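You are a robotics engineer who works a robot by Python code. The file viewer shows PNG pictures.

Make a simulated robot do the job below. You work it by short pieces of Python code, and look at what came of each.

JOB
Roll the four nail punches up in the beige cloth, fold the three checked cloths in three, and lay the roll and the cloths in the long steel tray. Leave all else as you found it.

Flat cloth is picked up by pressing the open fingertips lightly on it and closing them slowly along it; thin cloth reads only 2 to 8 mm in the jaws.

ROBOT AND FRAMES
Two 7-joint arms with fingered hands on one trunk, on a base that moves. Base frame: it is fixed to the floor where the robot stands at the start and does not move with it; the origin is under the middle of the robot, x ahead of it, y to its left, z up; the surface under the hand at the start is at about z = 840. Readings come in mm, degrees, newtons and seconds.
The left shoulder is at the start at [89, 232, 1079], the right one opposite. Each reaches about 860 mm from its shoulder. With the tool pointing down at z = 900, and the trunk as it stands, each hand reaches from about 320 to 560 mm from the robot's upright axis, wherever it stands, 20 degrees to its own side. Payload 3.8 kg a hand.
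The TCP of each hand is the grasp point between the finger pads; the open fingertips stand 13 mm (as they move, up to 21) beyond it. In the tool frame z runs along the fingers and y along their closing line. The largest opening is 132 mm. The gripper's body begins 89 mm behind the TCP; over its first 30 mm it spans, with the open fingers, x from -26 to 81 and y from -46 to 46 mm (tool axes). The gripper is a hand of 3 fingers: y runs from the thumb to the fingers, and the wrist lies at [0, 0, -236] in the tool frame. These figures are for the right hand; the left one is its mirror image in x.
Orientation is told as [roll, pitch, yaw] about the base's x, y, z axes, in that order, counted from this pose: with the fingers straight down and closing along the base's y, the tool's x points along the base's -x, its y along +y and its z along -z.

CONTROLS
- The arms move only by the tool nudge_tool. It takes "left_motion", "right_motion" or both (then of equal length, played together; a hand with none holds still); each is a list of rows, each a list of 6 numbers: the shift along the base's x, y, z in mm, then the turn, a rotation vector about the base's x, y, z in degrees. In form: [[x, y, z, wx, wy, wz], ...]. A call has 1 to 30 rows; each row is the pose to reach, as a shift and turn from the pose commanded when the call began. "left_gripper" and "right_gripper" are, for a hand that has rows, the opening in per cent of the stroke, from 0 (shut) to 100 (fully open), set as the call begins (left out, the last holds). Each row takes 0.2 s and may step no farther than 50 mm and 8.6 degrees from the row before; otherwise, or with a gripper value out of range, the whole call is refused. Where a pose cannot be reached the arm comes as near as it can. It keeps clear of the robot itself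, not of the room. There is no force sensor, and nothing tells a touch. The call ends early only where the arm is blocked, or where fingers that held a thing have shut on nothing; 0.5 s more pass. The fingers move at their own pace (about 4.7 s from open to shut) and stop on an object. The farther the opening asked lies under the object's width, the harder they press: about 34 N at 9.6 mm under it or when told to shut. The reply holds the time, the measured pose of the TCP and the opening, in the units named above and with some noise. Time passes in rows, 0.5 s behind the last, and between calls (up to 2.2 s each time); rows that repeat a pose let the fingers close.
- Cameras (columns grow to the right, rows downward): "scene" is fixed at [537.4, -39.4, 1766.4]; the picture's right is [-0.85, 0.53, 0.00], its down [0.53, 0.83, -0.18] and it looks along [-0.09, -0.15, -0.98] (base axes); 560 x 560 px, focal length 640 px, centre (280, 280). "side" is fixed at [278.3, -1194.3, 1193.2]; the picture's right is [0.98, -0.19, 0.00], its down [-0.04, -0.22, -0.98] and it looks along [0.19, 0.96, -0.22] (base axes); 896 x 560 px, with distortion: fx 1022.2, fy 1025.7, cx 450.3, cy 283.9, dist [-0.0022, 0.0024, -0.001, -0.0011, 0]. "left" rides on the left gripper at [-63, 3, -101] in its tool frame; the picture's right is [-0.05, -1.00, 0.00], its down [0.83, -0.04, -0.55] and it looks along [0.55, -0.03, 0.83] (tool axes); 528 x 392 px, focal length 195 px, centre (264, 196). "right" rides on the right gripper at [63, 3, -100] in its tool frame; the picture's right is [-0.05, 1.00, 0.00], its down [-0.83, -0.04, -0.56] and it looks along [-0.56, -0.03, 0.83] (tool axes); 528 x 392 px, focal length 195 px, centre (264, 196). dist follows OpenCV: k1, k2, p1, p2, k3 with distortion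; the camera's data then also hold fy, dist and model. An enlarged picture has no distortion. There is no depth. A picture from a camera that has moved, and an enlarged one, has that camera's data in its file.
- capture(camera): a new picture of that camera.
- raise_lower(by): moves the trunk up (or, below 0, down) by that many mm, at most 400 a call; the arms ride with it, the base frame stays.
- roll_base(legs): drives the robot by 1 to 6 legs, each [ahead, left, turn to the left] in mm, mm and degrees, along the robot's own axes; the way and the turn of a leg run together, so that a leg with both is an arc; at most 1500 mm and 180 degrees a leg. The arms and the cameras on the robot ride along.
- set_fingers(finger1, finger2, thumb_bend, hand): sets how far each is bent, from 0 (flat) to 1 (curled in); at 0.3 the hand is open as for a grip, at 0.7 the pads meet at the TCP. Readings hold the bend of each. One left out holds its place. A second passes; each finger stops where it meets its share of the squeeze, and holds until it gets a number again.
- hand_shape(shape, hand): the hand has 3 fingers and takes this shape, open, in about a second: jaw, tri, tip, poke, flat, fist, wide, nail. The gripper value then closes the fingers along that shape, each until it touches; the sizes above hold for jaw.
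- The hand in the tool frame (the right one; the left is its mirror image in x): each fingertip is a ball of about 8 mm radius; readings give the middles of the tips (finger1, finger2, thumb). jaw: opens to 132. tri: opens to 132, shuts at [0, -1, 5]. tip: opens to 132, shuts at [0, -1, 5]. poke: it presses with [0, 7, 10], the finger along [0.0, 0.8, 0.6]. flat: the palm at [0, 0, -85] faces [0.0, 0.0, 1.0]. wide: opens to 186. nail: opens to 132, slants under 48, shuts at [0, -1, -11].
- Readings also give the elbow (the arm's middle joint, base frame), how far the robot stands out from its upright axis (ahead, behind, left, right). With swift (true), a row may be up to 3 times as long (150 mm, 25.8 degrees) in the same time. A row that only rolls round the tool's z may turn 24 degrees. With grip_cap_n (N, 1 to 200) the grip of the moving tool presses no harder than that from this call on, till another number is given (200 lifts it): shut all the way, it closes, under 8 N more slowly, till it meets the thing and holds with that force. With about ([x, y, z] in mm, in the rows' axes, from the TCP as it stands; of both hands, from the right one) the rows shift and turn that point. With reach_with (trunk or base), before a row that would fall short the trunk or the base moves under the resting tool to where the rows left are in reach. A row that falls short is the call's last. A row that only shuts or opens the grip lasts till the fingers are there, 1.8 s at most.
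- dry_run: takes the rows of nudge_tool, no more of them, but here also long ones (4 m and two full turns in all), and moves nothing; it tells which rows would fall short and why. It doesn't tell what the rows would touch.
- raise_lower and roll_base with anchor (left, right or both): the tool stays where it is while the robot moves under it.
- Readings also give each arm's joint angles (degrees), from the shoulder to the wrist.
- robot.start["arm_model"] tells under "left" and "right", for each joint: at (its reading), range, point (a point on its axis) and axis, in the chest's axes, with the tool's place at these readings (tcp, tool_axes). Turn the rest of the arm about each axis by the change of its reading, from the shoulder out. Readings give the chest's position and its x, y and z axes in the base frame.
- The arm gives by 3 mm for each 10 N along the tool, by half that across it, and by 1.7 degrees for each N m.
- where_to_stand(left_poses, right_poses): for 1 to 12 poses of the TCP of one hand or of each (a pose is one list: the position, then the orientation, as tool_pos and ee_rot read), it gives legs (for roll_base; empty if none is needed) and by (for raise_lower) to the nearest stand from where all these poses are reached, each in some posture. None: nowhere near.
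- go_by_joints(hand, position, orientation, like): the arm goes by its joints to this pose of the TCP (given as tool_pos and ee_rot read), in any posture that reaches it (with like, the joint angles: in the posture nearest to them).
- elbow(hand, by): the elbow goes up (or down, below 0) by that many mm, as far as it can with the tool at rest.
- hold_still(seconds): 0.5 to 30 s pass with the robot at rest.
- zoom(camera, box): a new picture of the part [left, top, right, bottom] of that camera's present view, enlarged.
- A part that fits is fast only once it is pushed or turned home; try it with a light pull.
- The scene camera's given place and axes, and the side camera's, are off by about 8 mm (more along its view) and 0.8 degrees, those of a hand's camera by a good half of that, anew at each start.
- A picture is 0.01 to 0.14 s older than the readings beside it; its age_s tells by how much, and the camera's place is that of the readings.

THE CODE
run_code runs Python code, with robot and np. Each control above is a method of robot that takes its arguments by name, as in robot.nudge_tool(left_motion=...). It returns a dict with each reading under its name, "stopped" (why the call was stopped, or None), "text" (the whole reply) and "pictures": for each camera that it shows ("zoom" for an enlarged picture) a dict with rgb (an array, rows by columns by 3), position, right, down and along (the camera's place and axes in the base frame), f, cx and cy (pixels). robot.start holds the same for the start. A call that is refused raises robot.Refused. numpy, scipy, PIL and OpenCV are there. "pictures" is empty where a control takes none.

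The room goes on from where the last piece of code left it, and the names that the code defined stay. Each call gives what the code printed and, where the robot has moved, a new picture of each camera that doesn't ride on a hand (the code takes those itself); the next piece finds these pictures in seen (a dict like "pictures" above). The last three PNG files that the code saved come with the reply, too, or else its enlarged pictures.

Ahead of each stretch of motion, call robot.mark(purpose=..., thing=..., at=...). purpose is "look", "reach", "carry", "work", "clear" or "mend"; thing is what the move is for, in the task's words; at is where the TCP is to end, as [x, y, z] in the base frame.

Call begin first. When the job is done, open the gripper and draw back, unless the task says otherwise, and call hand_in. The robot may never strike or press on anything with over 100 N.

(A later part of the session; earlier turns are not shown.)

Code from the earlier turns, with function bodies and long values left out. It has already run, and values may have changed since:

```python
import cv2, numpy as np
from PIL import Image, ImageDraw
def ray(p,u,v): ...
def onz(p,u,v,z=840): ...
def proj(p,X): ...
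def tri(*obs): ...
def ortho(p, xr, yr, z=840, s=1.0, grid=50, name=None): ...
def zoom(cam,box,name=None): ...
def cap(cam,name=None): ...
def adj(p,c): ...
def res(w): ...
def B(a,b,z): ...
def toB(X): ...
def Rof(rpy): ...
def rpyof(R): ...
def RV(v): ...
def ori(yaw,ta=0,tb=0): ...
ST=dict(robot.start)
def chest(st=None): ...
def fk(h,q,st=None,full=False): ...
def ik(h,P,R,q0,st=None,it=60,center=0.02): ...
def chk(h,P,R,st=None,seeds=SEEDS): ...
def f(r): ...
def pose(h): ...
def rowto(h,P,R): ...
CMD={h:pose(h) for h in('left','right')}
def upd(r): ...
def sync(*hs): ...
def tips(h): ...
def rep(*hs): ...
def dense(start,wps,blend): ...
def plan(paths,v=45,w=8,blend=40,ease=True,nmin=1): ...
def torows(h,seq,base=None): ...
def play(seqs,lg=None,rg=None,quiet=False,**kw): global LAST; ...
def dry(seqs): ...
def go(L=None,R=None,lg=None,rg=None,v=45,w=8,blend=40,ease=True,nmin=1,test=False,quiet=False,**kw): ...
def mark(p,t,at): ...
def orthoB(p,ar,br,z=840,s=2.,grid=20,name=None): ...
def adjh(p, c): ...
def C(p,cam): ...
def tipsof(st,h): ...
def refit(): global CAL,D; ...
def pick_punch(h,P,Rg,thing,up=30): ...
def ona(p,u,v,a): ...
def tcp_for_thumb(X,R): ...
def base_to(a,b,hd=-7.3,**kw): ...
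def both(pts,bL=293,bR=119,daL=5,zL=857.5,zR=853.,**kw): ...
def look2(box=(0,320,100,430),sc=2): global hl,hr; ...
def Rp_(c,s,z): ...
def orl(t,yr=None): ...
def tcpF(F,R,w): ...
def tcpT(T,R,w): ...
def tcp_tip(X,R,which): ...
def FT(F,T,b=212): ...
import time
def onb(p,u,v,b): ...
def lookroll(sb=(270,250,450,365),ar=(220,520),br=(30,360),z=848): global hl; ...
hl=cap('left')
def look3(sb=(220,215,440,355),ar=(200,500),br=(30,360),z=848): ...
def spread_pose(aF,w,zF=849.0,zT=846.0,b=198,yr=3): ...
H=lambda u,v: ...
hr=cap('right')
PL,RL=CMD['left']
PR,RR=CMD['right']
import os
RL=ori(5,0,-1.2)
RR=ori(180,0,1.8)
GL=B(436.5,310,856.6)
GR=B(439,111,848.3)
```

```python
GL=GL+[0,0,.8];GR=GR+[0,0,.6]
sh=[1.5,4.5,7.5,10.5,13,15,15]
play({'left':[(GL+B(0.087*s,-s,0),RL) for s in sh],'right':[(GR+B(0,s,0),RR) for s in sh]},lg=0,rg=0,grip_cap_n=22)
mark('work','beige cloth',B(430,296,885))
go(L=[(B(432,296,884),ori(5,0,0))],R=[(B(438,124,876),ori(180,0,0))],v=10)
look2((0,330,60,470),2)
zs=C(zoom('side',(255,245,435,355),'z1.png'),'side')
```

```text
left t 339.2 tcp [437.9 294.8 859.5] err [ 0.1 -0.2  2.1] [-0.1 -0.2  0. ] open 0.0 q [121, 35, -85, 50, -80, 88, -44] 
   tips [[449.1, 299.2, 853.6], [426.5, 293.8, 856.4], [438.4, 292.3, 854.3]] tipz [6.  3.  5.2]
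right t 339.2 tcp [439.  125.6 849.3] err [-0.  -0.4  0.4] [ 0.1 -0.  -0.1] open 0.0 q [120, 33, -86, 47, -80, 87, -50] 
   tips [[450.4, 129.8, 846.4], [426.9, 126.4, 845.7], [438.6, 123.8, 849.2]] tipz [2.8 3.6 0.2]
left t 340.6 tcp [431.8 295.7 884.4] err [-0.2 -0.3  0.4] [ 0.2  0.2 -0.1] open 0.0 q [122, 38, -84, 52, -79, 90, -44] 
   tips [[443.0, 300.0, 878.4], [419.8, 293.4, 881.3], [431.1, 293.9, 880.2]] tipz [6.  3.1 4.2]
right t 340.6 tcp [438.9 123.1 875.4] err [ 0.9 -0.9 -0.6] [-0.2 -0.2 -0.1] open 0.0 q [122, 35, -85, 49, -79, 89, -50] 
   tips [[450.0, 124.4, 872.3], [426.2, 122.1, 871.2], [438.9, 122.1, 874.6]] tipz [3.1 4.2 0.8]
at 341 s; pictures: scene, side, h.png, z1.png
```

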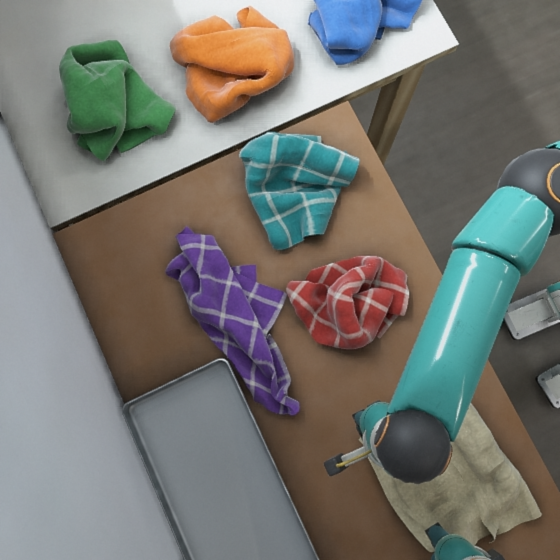

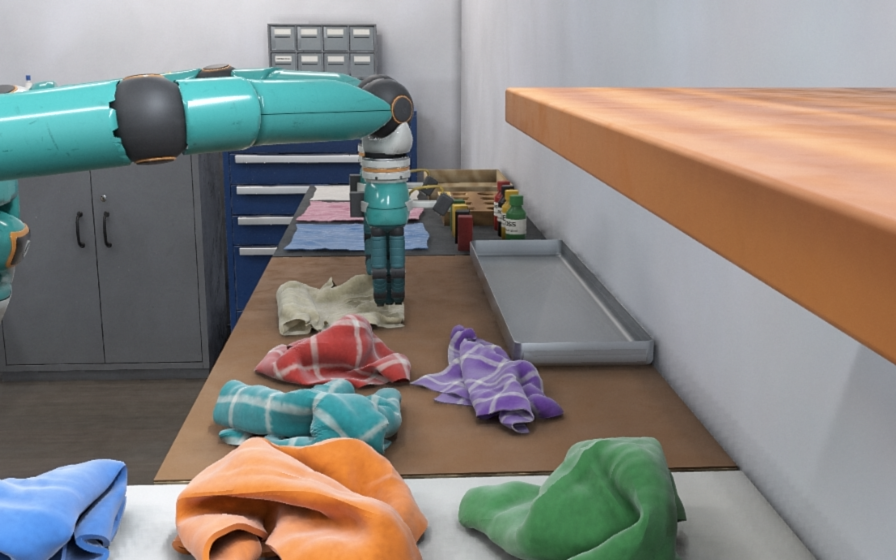

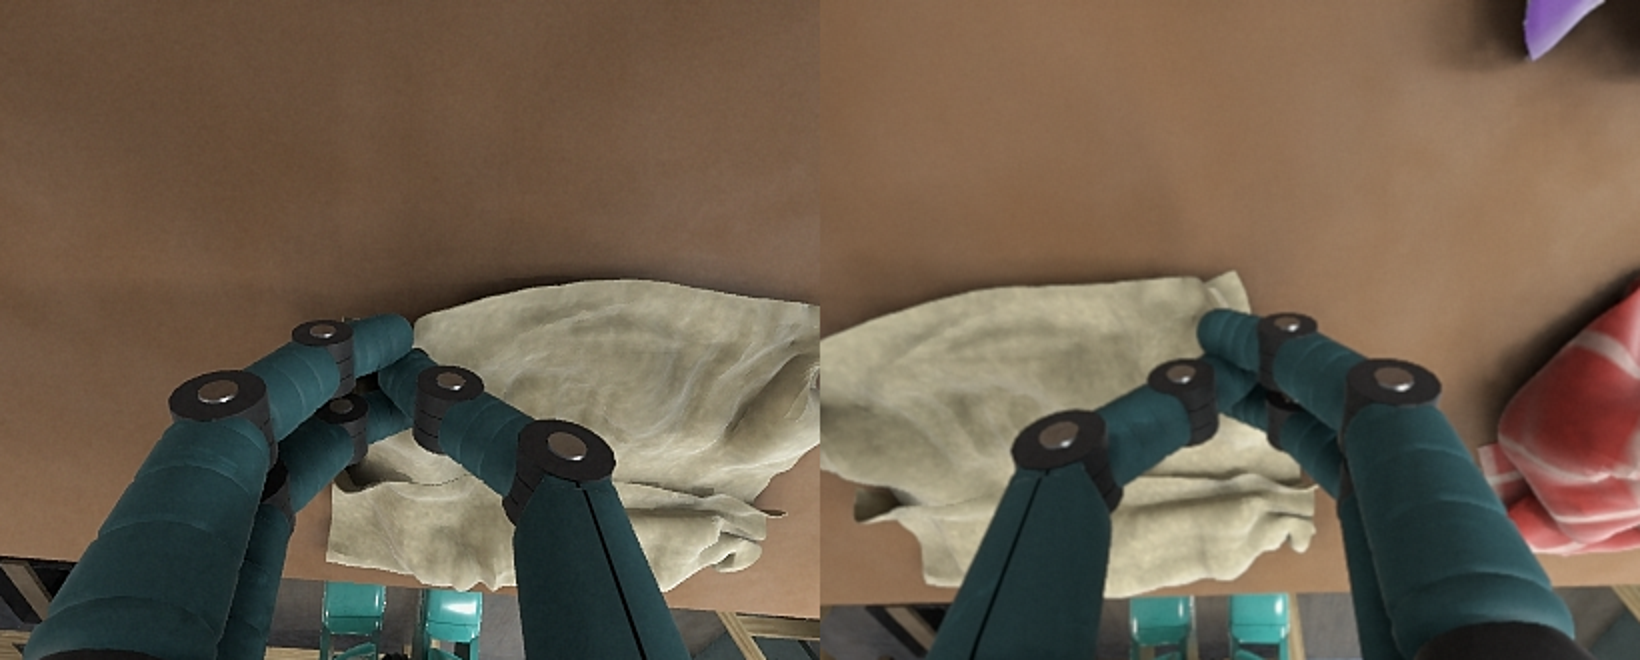

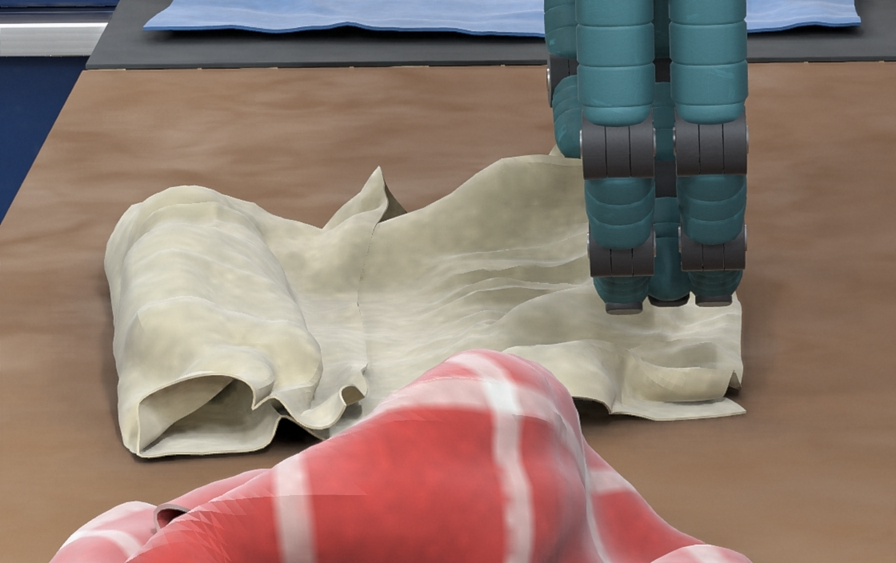

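```python
mark('mend','beige cloth',B(437,118,870))
play({'right':[(B(438,121,875),RR)]*3},rg=32,quiet=True)
hr=cap('right');orthoB(C(hr,'right'),(380,480),(60,190),z=838,s=7,grid=10,name='o1.png');rep('right')
```

```text
right t 342.1 tcp [438.9 120.9 874.7] err [ 0.9 -0.1 -0.3] [ 0.2 -0.1 -0.1] open 36.9 q [122, 34, -85, 48, -80, 90, -50] 
   tips [[450.9, 94.3, 869.4], [427.3, 95.0, 868.9], [438.3, 149.1, 870.9]] tipz [6.1 6.5 3. ]
at 342 s; pictures: scene, side, o1.png
```

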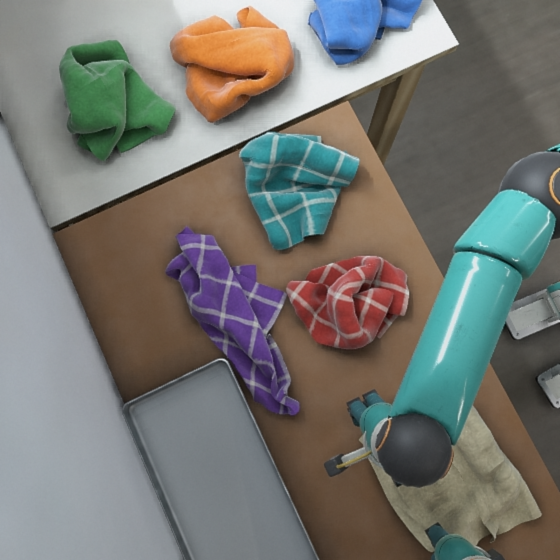

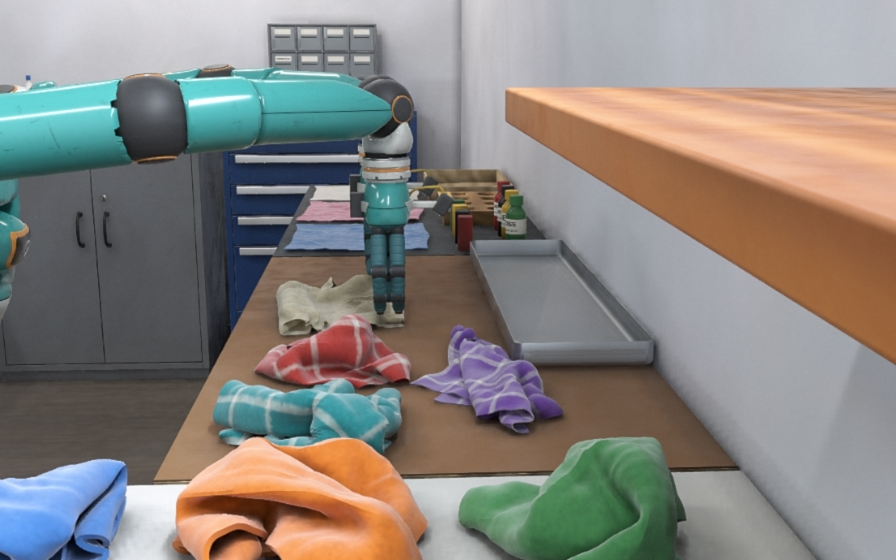

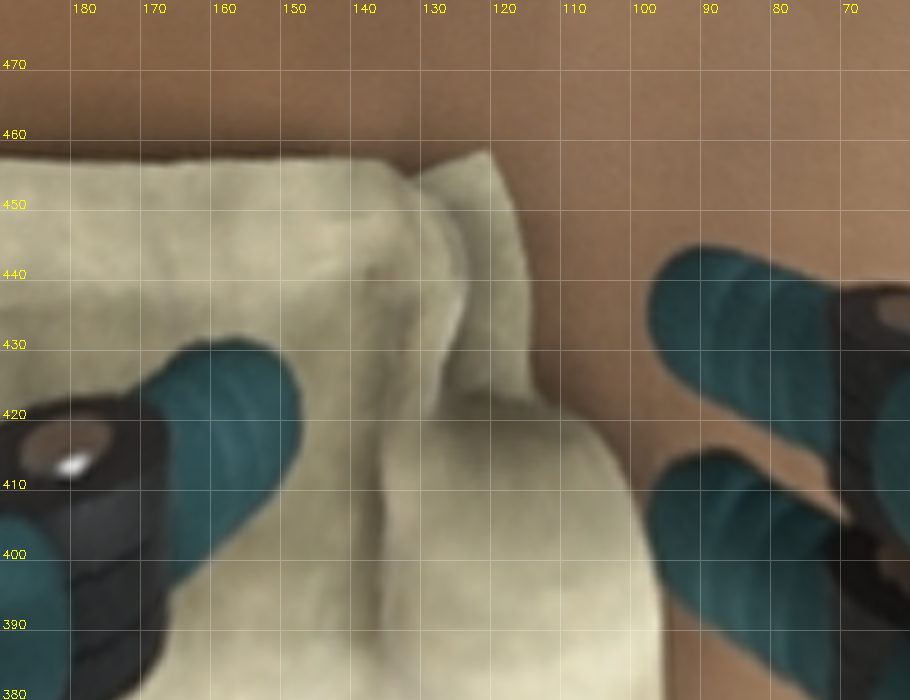

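```python
GR=B(443,135,848.3)
PL,RL=CMD['left']
go(R=[(B(443,135,862),RR),(GR,RR)],L=[(B(432,286,874),RL)],rg=27,v=10,blend=6)
play({'right':[(GR,RR)]*3},rg=0,grip_cap_n=22)
go(L=[(B(430,292,884),RL)],R=[(B(440,130,876),ori(180,0,0))],v=10)
look2((0,330,60,470),2)
zs=C(zoom('side',(255,245,435,355),'z1.png'),'side')
```

```text
left t 343.6 tcp [432.2 286.2 874.6] err [0.2 0.2 0.6] [ 0.2  0.2 -0.1] open 0.0 q [122, 36, -84, 51, -79, 89, -44] 
   tips [[443.4, 290.5, 868.6], [420.2, 284.0, 871.5], [431.5, 284.5, 870.4]] tipz [6.  3.1 4.2]
right t 343.6 tcp [443.7 135.  850.9] err [ 0.7 -0.   2.6] [ 0.4 -0.2 -0.1] open 27.3 q [121, 30, -86, 44, -80, 88, -51] 
   tips [[455.9, 113.8, 845.9], [431.6, 113.2, 846.0], [443.4, 157.2, 847.2]] tipz [5.6 5.4 3.2]
right t 346.2 tcp [443.7 134.7 850.7] err [ 0.7 -0.3  2.4] [ 0.3 -0.1 -0.1] open 0.0 q [121, 30, -86, 43, -80, 88, -51] 
   tips [[455.5, 132.9, 846.3], [431.3, 131.9, 846.1], [443.1, 142.3, 847.0]] tipz [4.5 4.7 3.5]
left t 347.8 tcp [430.1 292.3 884.2] err [0.1 0.3 0.2] [ 0.2  0.2 -0.1] open 0.0 q [122, 37, -84, 53, -79, 90, -43] 
   tips [[441.3, 296.6, 878.2], [418.1, 290.1, 881.1], [429.4, 290.6, 880.0]] tipz [6.  3.1 4.2]
right t 347.8 tcp [440.9 130.  875.6] err [ 0.9 -0.  -0.4] [-0.1 -0.3 -0.1] open 0.0 q [122, 33, -84, 47, -79, 89, -51] 
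   tips [[452.7, 128.3, 871.2], [429.7, 127.4, 869.3], [440.3, 137.7, 872.1]] tipz [4.5 6.2 3.5]
at 348 s; pictures: scene, side, h.png, z1.png
```

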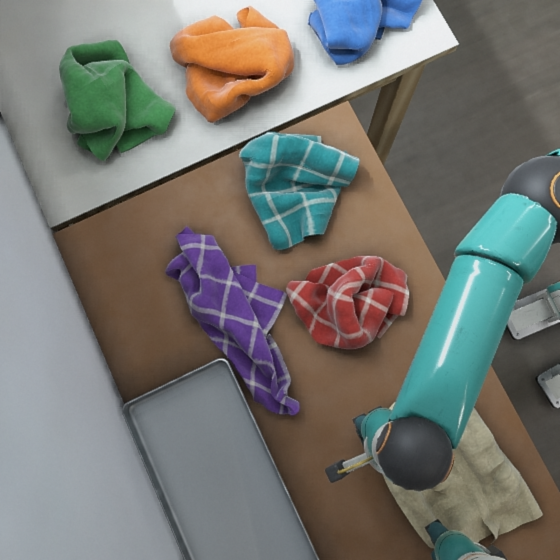

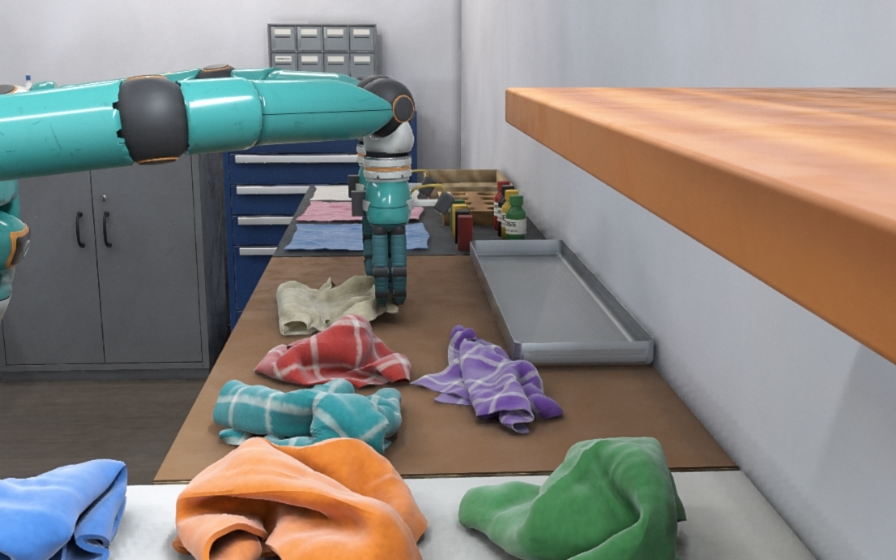

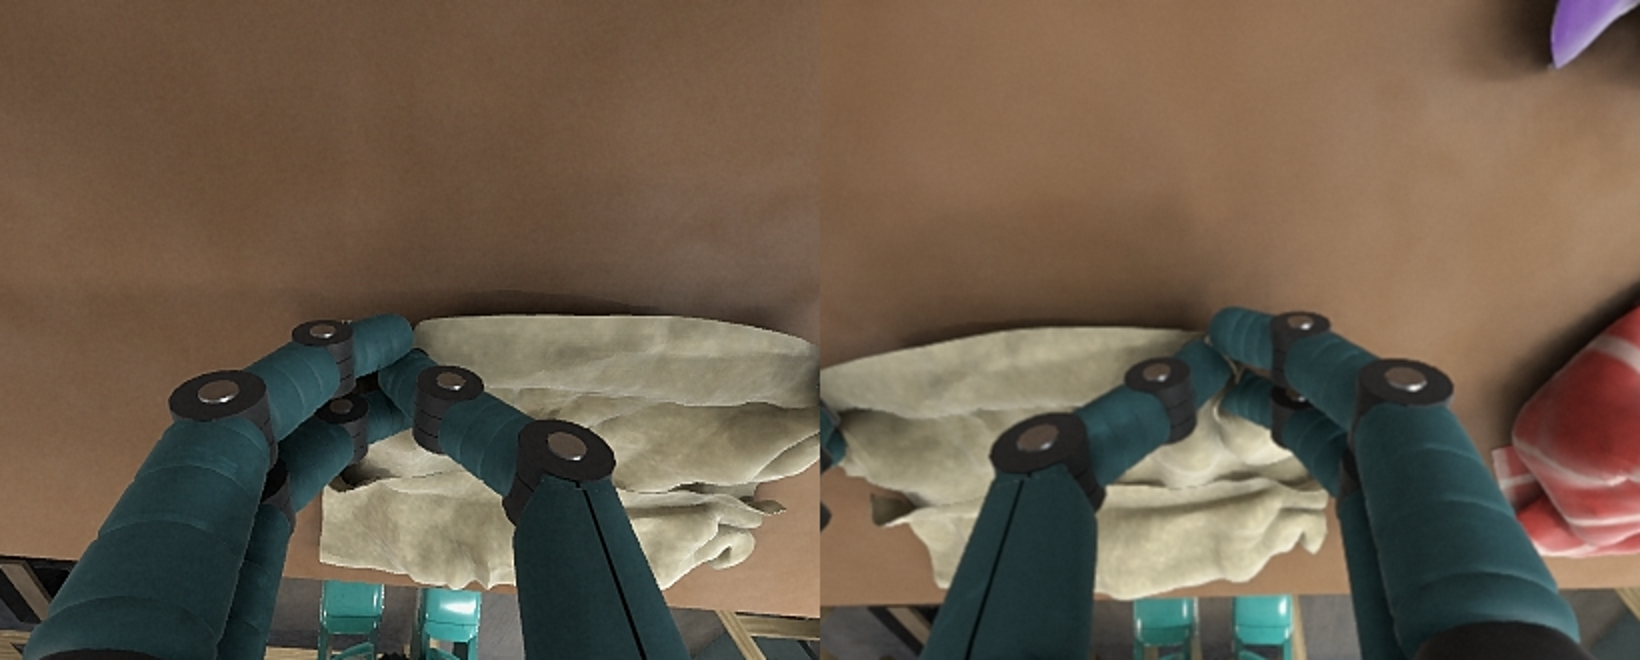

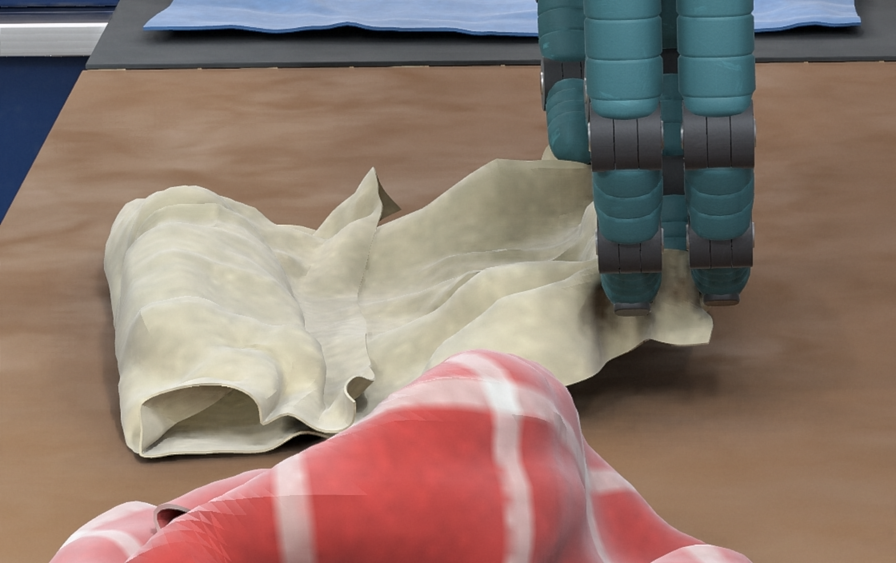

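```python
def wrap_pts(W,bL=292,bR=129):
    L=[(B(a-6,bL+(a-430)*0.06,z+2),ori(5,t,0)) for a,z,t in W];R=[(B(a+3,bR+(a-430)*0.06,z-5),ori(181,t,0)) for a,z,t in W]
    return L,R
W=[(415,905,-10),(375,934,-28),(328,936,-45),(290,909,-60),(272,884,-66)]
L,R=wrap_pts(W)
go(L=L,R=R,v=16,w=6,blend=25,test=True)
mark('work','beige cloth',L[3][0])
go(L=L[:4],R=R[:4],v=16,w=6,blend=25)
look2((0,330,60,470),2)
zs=C(zoom('side',(235,235,405,345),'z1.png'),'side')
orthoB(C(zoom('scene',[300,300,560,560]),'scene'),(220,450),(30,360),z=860,s=3,name='o1.png');
```

```text
15 rows every row is in reach
left t 350.8 tcp [284.1 282.8 911.9] err [ 0.1 -0.8  0.9] [ 0.  -0.1  0.2] open 0.0 q [126, 52, -99, 141, -147, 99, 37] 
   tips [[294.8, 287.1, 918.6], [280.8, 280.5, 899.9], [287.1, 281.1, 910.3]] tipz [6.  3.1 3.4]
right t 350.8 tcp [293.5 120.2 903.8] err [ 0.5 -0.4 -0.2] [ 0.2 -0.   0.2] open 0.0 q [124, 54, -100, 140, -150, 96, 29] 
   tips [[301.8, 118.6, 913.1], [293.4, 116.2, 890.1], [296.2, 127.9, 901.4]] tipz [2.5 6.7 3.5]
at 351 s; pictures: scene, side, h.png, z1.png, o1.png
```

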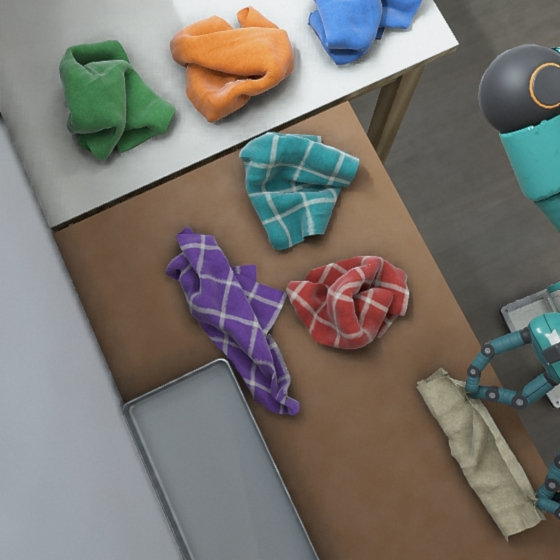

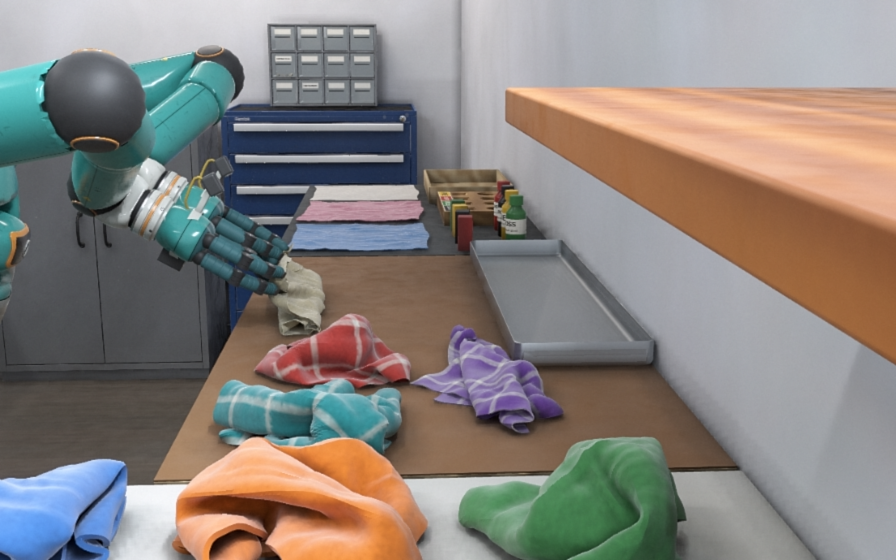

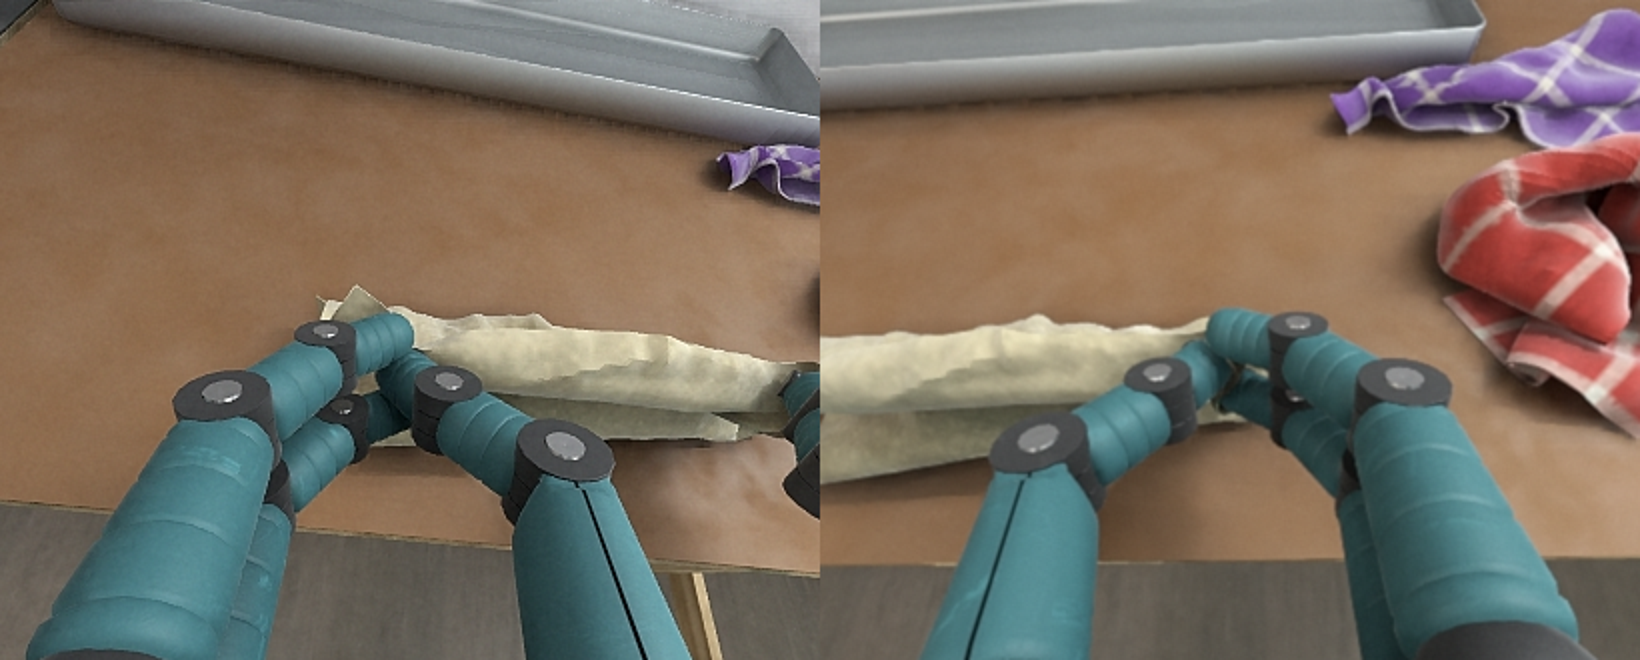

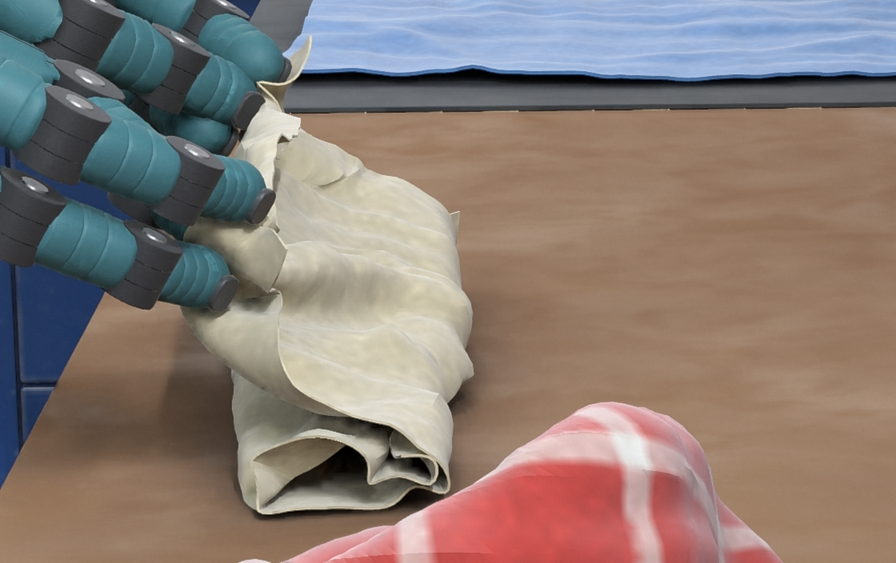

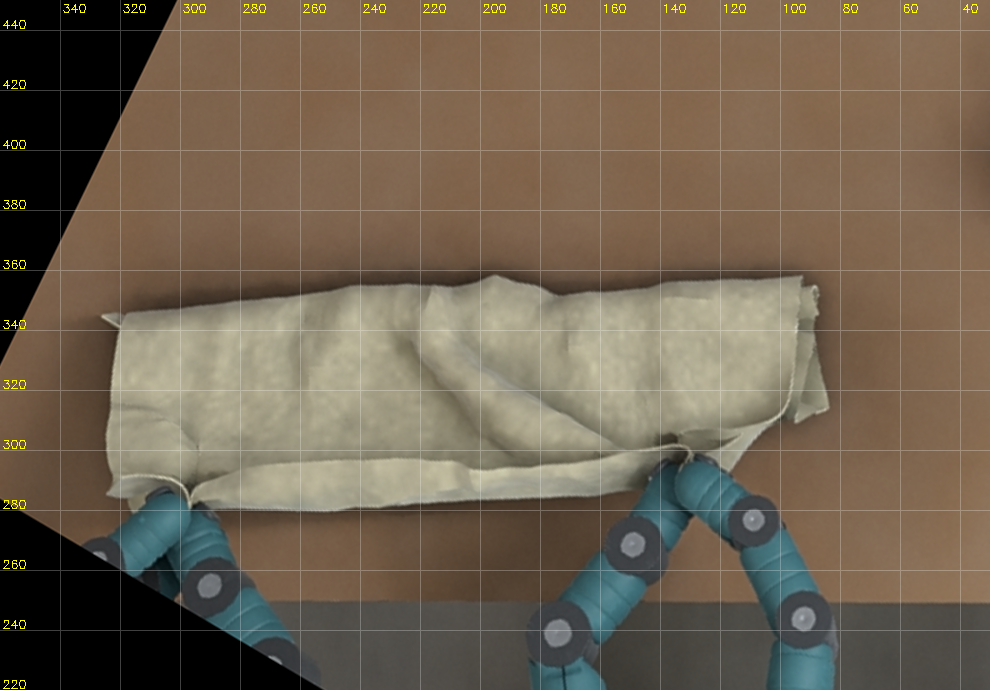

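```python
W=[(274,890,-66),(262,876,-70)]
L,R=wrap_pts(W)
go(L=L,R=R,v=9,w=6,blend=25,test=True)
mark('work','beige cloth',L[-1][0])
go(L=L,R=R,v=9,w=6,blend=25)
look2((0,330,60,470),2)
zs=C(zoom('side',(225,250,385,350),'z1.png'),'side')
orthoB(C(zoom('scene',[300,300,560,560]),'scene'),(220,450),(30,360),z=860,s=3,name='o1.png');
```

```text
7 rows every row is in reach
left t 352.6 tcp [255.8 281.3 878. ] err [-0.2 -0.6  0. ] [-0.   0.4 -0.1] open 0.0 q [128, 38, -117, 143, -158, 111, 56] 
   tips [[265.4, 285.6, 886.4], [254.5, 279.0, 865.6], [259.1, 279.6, 877.0]] tipz [6.  3.1 3.4]
right t 352.6 tcp [265.7 118.3 870.6] err [ 0.7 -0.6 -0.4] [-0.2  0.1 -0.1] open 0.0 q [126, 41, -118, 142, -163, 110, 47] 
   tips [[272.3, 116.8, 881.2], [267.9, 114.3, 857.1], [268.8, 126.0, 868.7]] tipz [2.5 6.7 3.5]
at 353 s; pictures: scene, side, h.png, z1.png, o1.png
```

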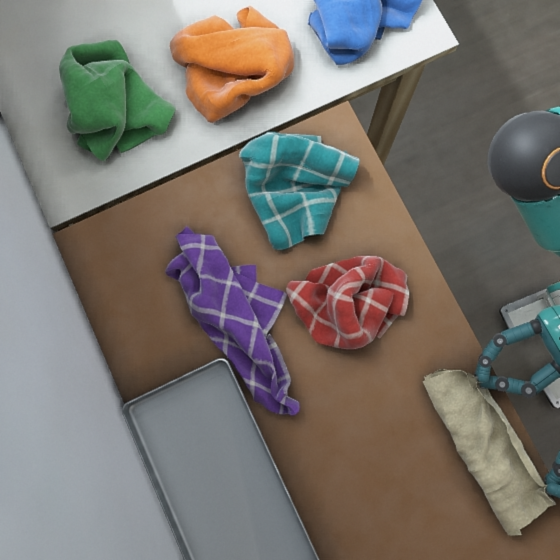

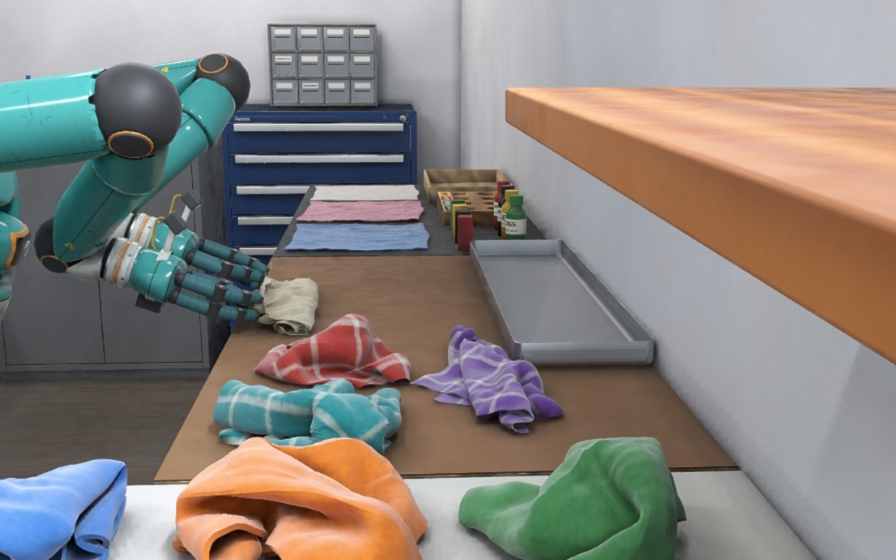

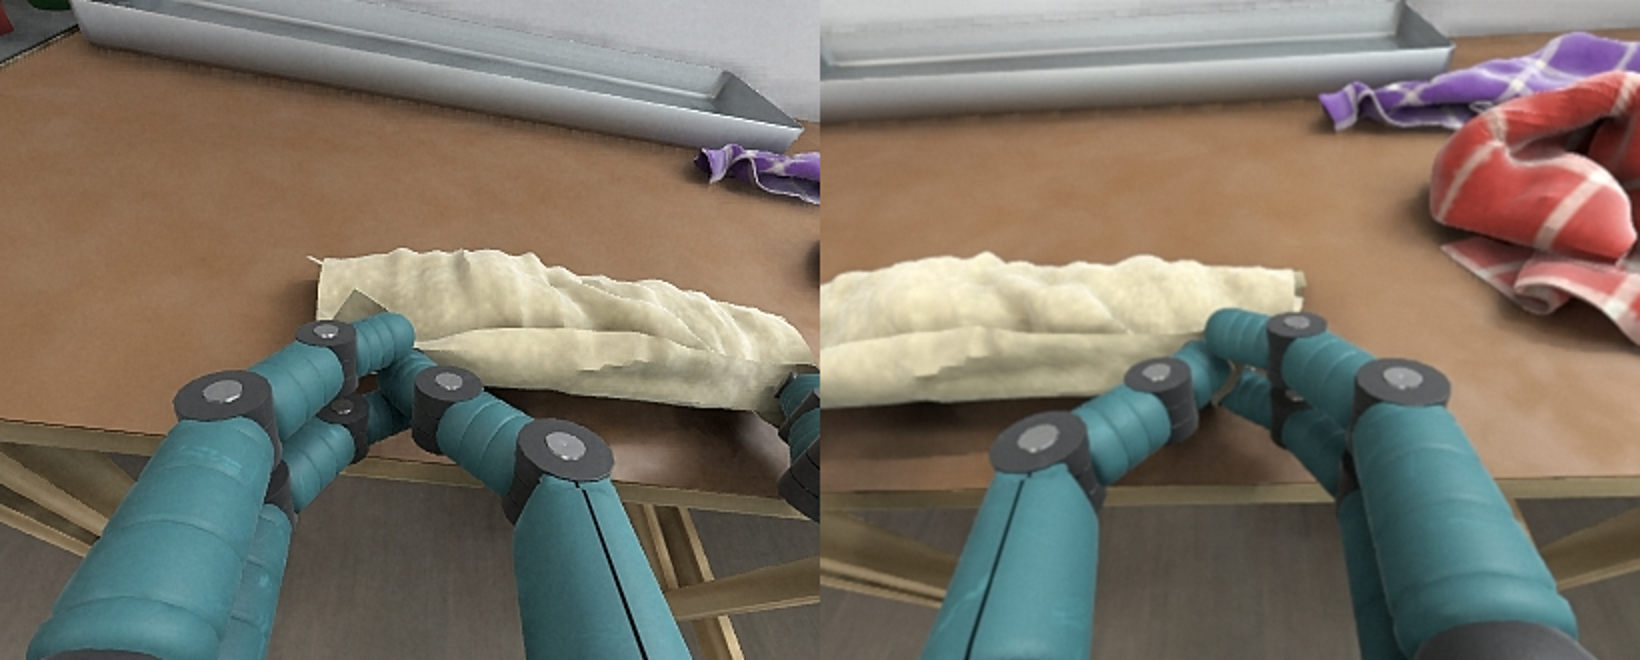

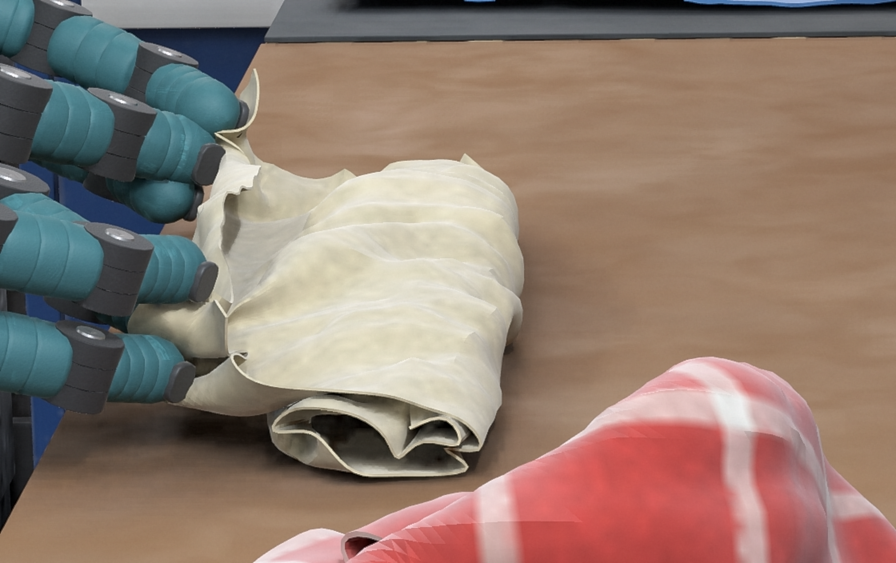

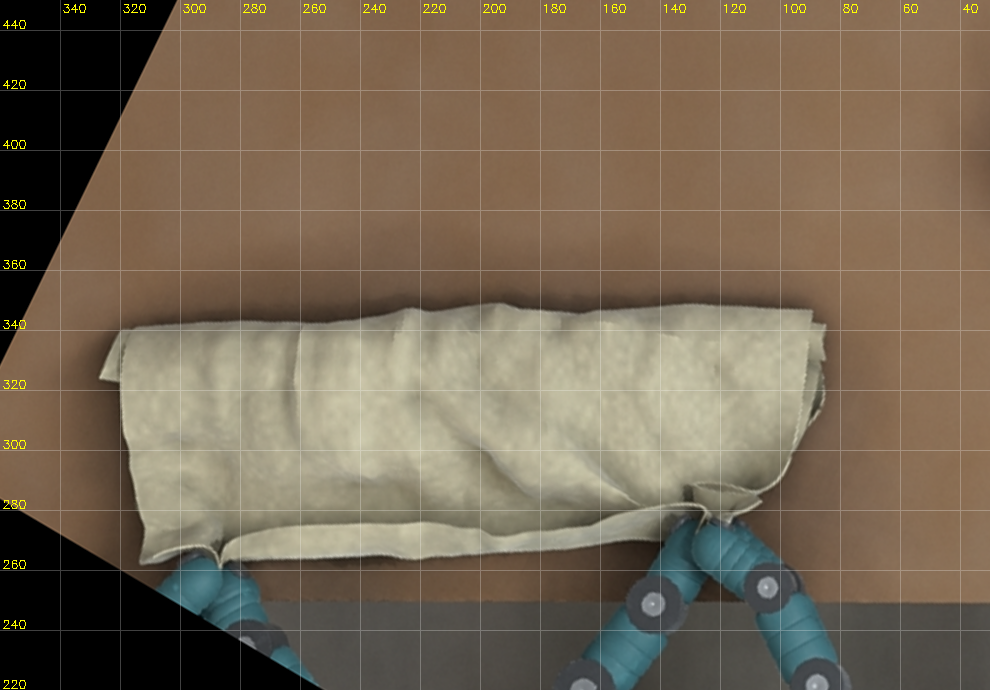

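```python
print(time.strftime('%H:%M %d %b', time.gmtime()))
PL,RL=CMD['left'];PR,RR=CMD['right']
print(toB(PL),toB(PR),ST['t'])
mark('clear','beige cloth',B(240,281,915))
play({'left':[(PL+B(-d,0,0),RL) for d in(0,0,1,2)],'right':[(PR+B(-d,0,0),RR) for d in(0,0,1,2)]},lg=26,rg=26,quiet=True)
L=[(PL+B(-10,0,14),ori(5,-62,0)),(PL+B(-12,0,45),ori(5,-50,0))];R=[(PR+B(-12,0,14),ori(181,-62,0)),(PR+B(-16,0,45),ori(181,-50,0))]
go(L=L,R=R,v=14,w=6,blend=10)
look2((0,330,60,470),2)
zs=C(zoom('side',(225,250,385,350),'z1.png'),'side')
orthoB(C(zoom('scene',[300,300,560,560]),'scene'),(220,450),(30,360),z=850,s=3,name='o1.png');
```

```text
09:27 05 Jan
[256.  281.9 878. ] [265.  118.9 871. ] 352.6
right hand would fall short: row 4 (row 4: joint 1, 4 at its end (1 is at the shoulder); short by 12.0 mm and 4.0 degrees; another posture of the arm reaches the last pose; with reach_with the robot looks for a place from which the rows are in reach)
Traceback (most recent call last):
  File "code123", line 7, in <module>
    go(L=L,R=R,v=14,w=6,blend=10)
    ~~^^^^^^^^^^^^^^^^^^^^^^^^^^^
  File "code10", line 73, in go
    if 'short' in d: print(d);raise RuntimeError('dry run short')
                              ^^^^^^^^^^^^^^^^^^^^^^^^^^^^^^^^^^^
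RuntimeError: dry run short
at 355 s; pictures: scene, side
```

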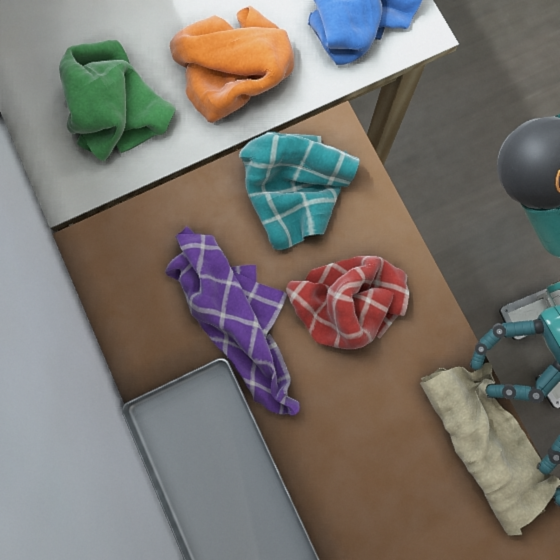

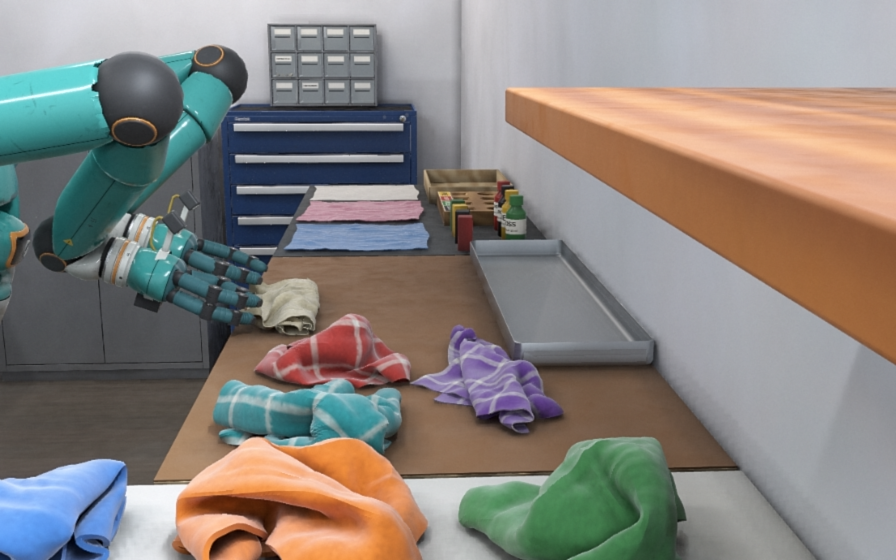

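```python
rep()
look2((0,330,60,470),2)
zs=C(zoom('side',(225,250,385,350),'z1.png'),'side')
orthoB(C(zoom('scene',[300,300,560,560]),'scene'),(220,450),(30,360),z=850,s=3,name='o1.png');
```

```text
left t 355.2 tcp [254.1 281.5 878.3] err [ 0.1 -0.5  0.3] [-0.3  0.  -0.1] open 27.3 q [131, 36, -120, 143, -157, 111, 60] 
   tips [[262.0, 303.8, 886.4], [254.4, 300.8, 863.6], [258.7, 260.0, 878.9]] tipz [4.6 5.3 4.2]
right t 355.2 tcp [263.5 119.  871.1] err [0.5 0.1 0.1] [-0.2  0.1 -0.1] open 26.8 q [128, 40, -120, 142, -161, 109, 50] 
   tips [[271.7, 98.6, 881.2], [264.1, 97.1, 859.1], [267.5, 142.4, 869.0]] tipz [4.3 4.7 4.4]
at 356 s; pictures: h.png, z1.png, o1.png
```

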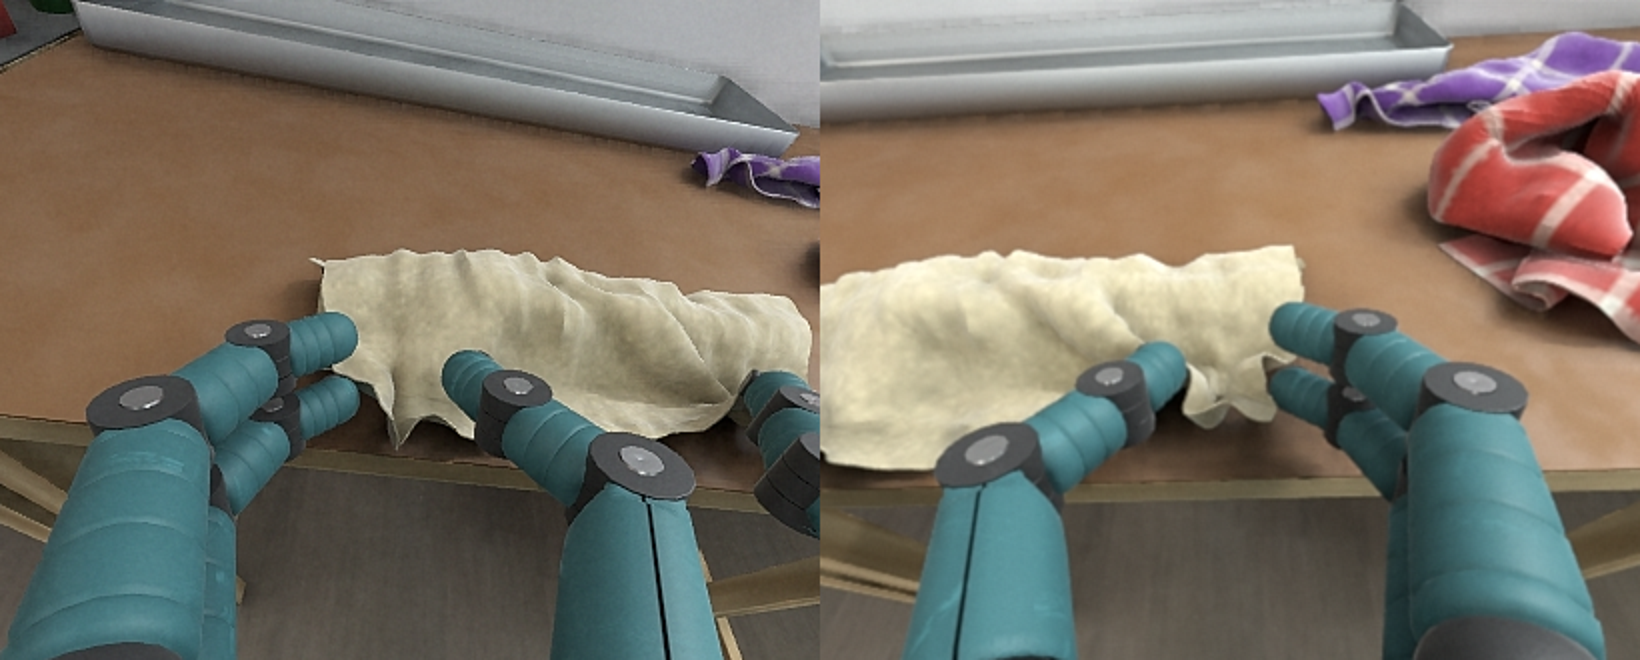

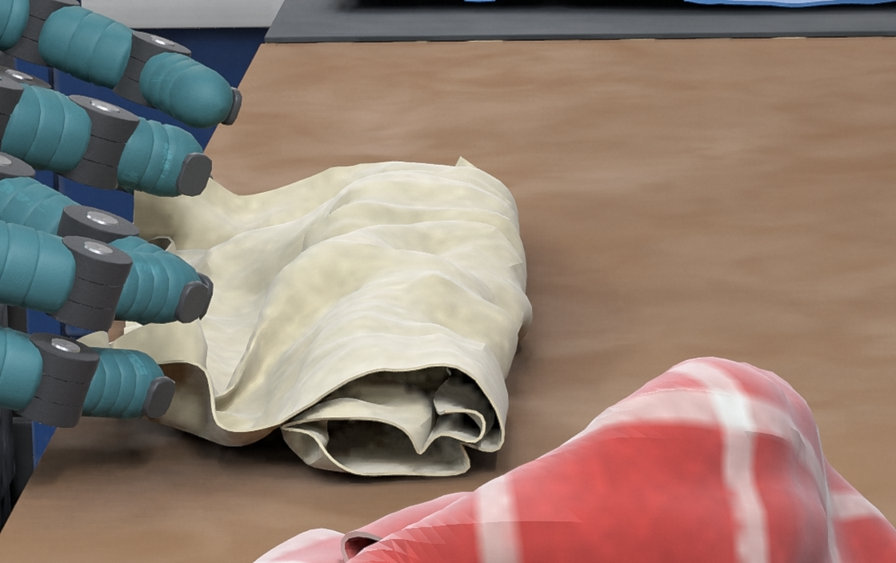

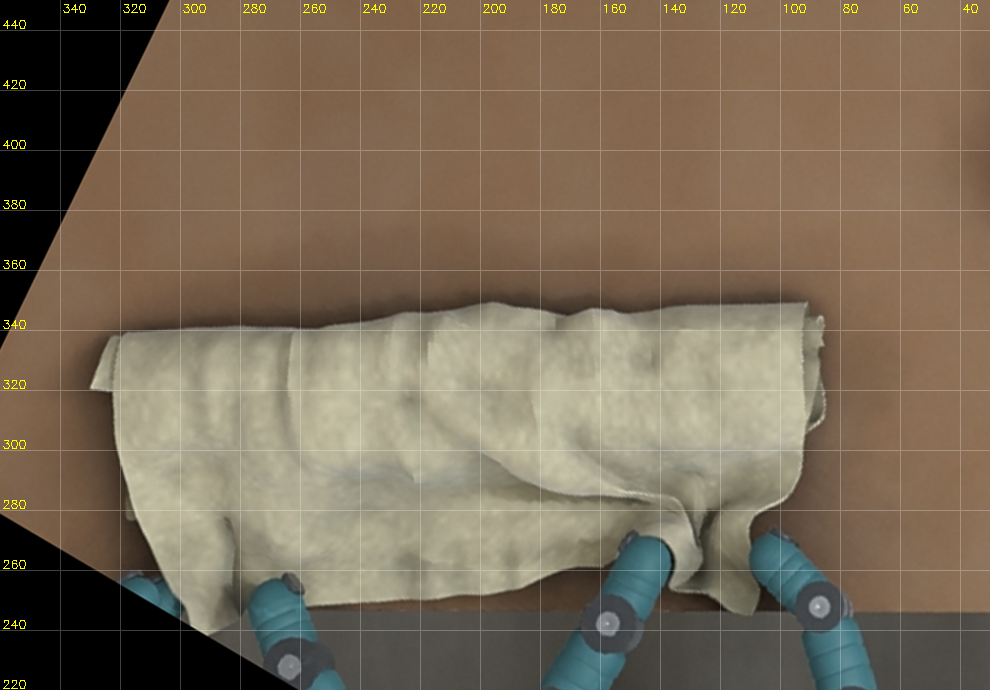

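```python
PL,RL=CMD['left'];PR,RR=CMD['right']
L=[(PL+B(2,0,22),ori(5,-60,0)),(B(285,292,925),ori(40,-28,0)),(B(308,304,905),ori(93,0,0))]
R=[(PR+B(0,0,24),ori(181,-60,0)),(B(290,112,922),ori(145,-28,0)),(B(316,107,900),ori(92,0,0))]
s=go(L=L,R=R,v=25,w=8.3,blend=20,test=True)
if 'short' not in dry(s):
    mark('reach','beige cloth',B(308,304,905))
    play(s,lg=70,rg=66)
    look2((0,330,60,470),2)
    zs=C(zoom('side',(225,250,385,350),'z1.png'),'side')
    orthoB(C(zoom('scene',[300,300,560,560]),'scene'),(220,450),(30,360),z=850,s=3,name='o1.png');
```

```text
16 rows every row is in reach
left t 359.1 tcp [308.5 303.  905. ] err [ 0.5 -1.   0. ] [-0.1  0.2  0.1] open 69.2 q [138, 55, -102, 95, -66, 76, 65] 
   tips [[266.2, 312.9, 900.3], [266.3, 288.5, 900.6], [352.8, 305.3, 900.3]] tipz [4.8 4.6 4.5]
right t 359.1 tcp [315.6 106.7 900.5] err [-0.4 -0.3  0.5] [-0.1 -0.  -0.1] open 65.3 q [136, 55, -101, 93, -68, 77, 59] 
   tips [[275.0, 93.1, 895.2], [273.5, 117.6, 895.7], [357.4, 108.5, 896.5]] tipz [5.3 4.8 4. ]
at 359 s; pictures: scene, side, h.png, z1.png, o1.png
```

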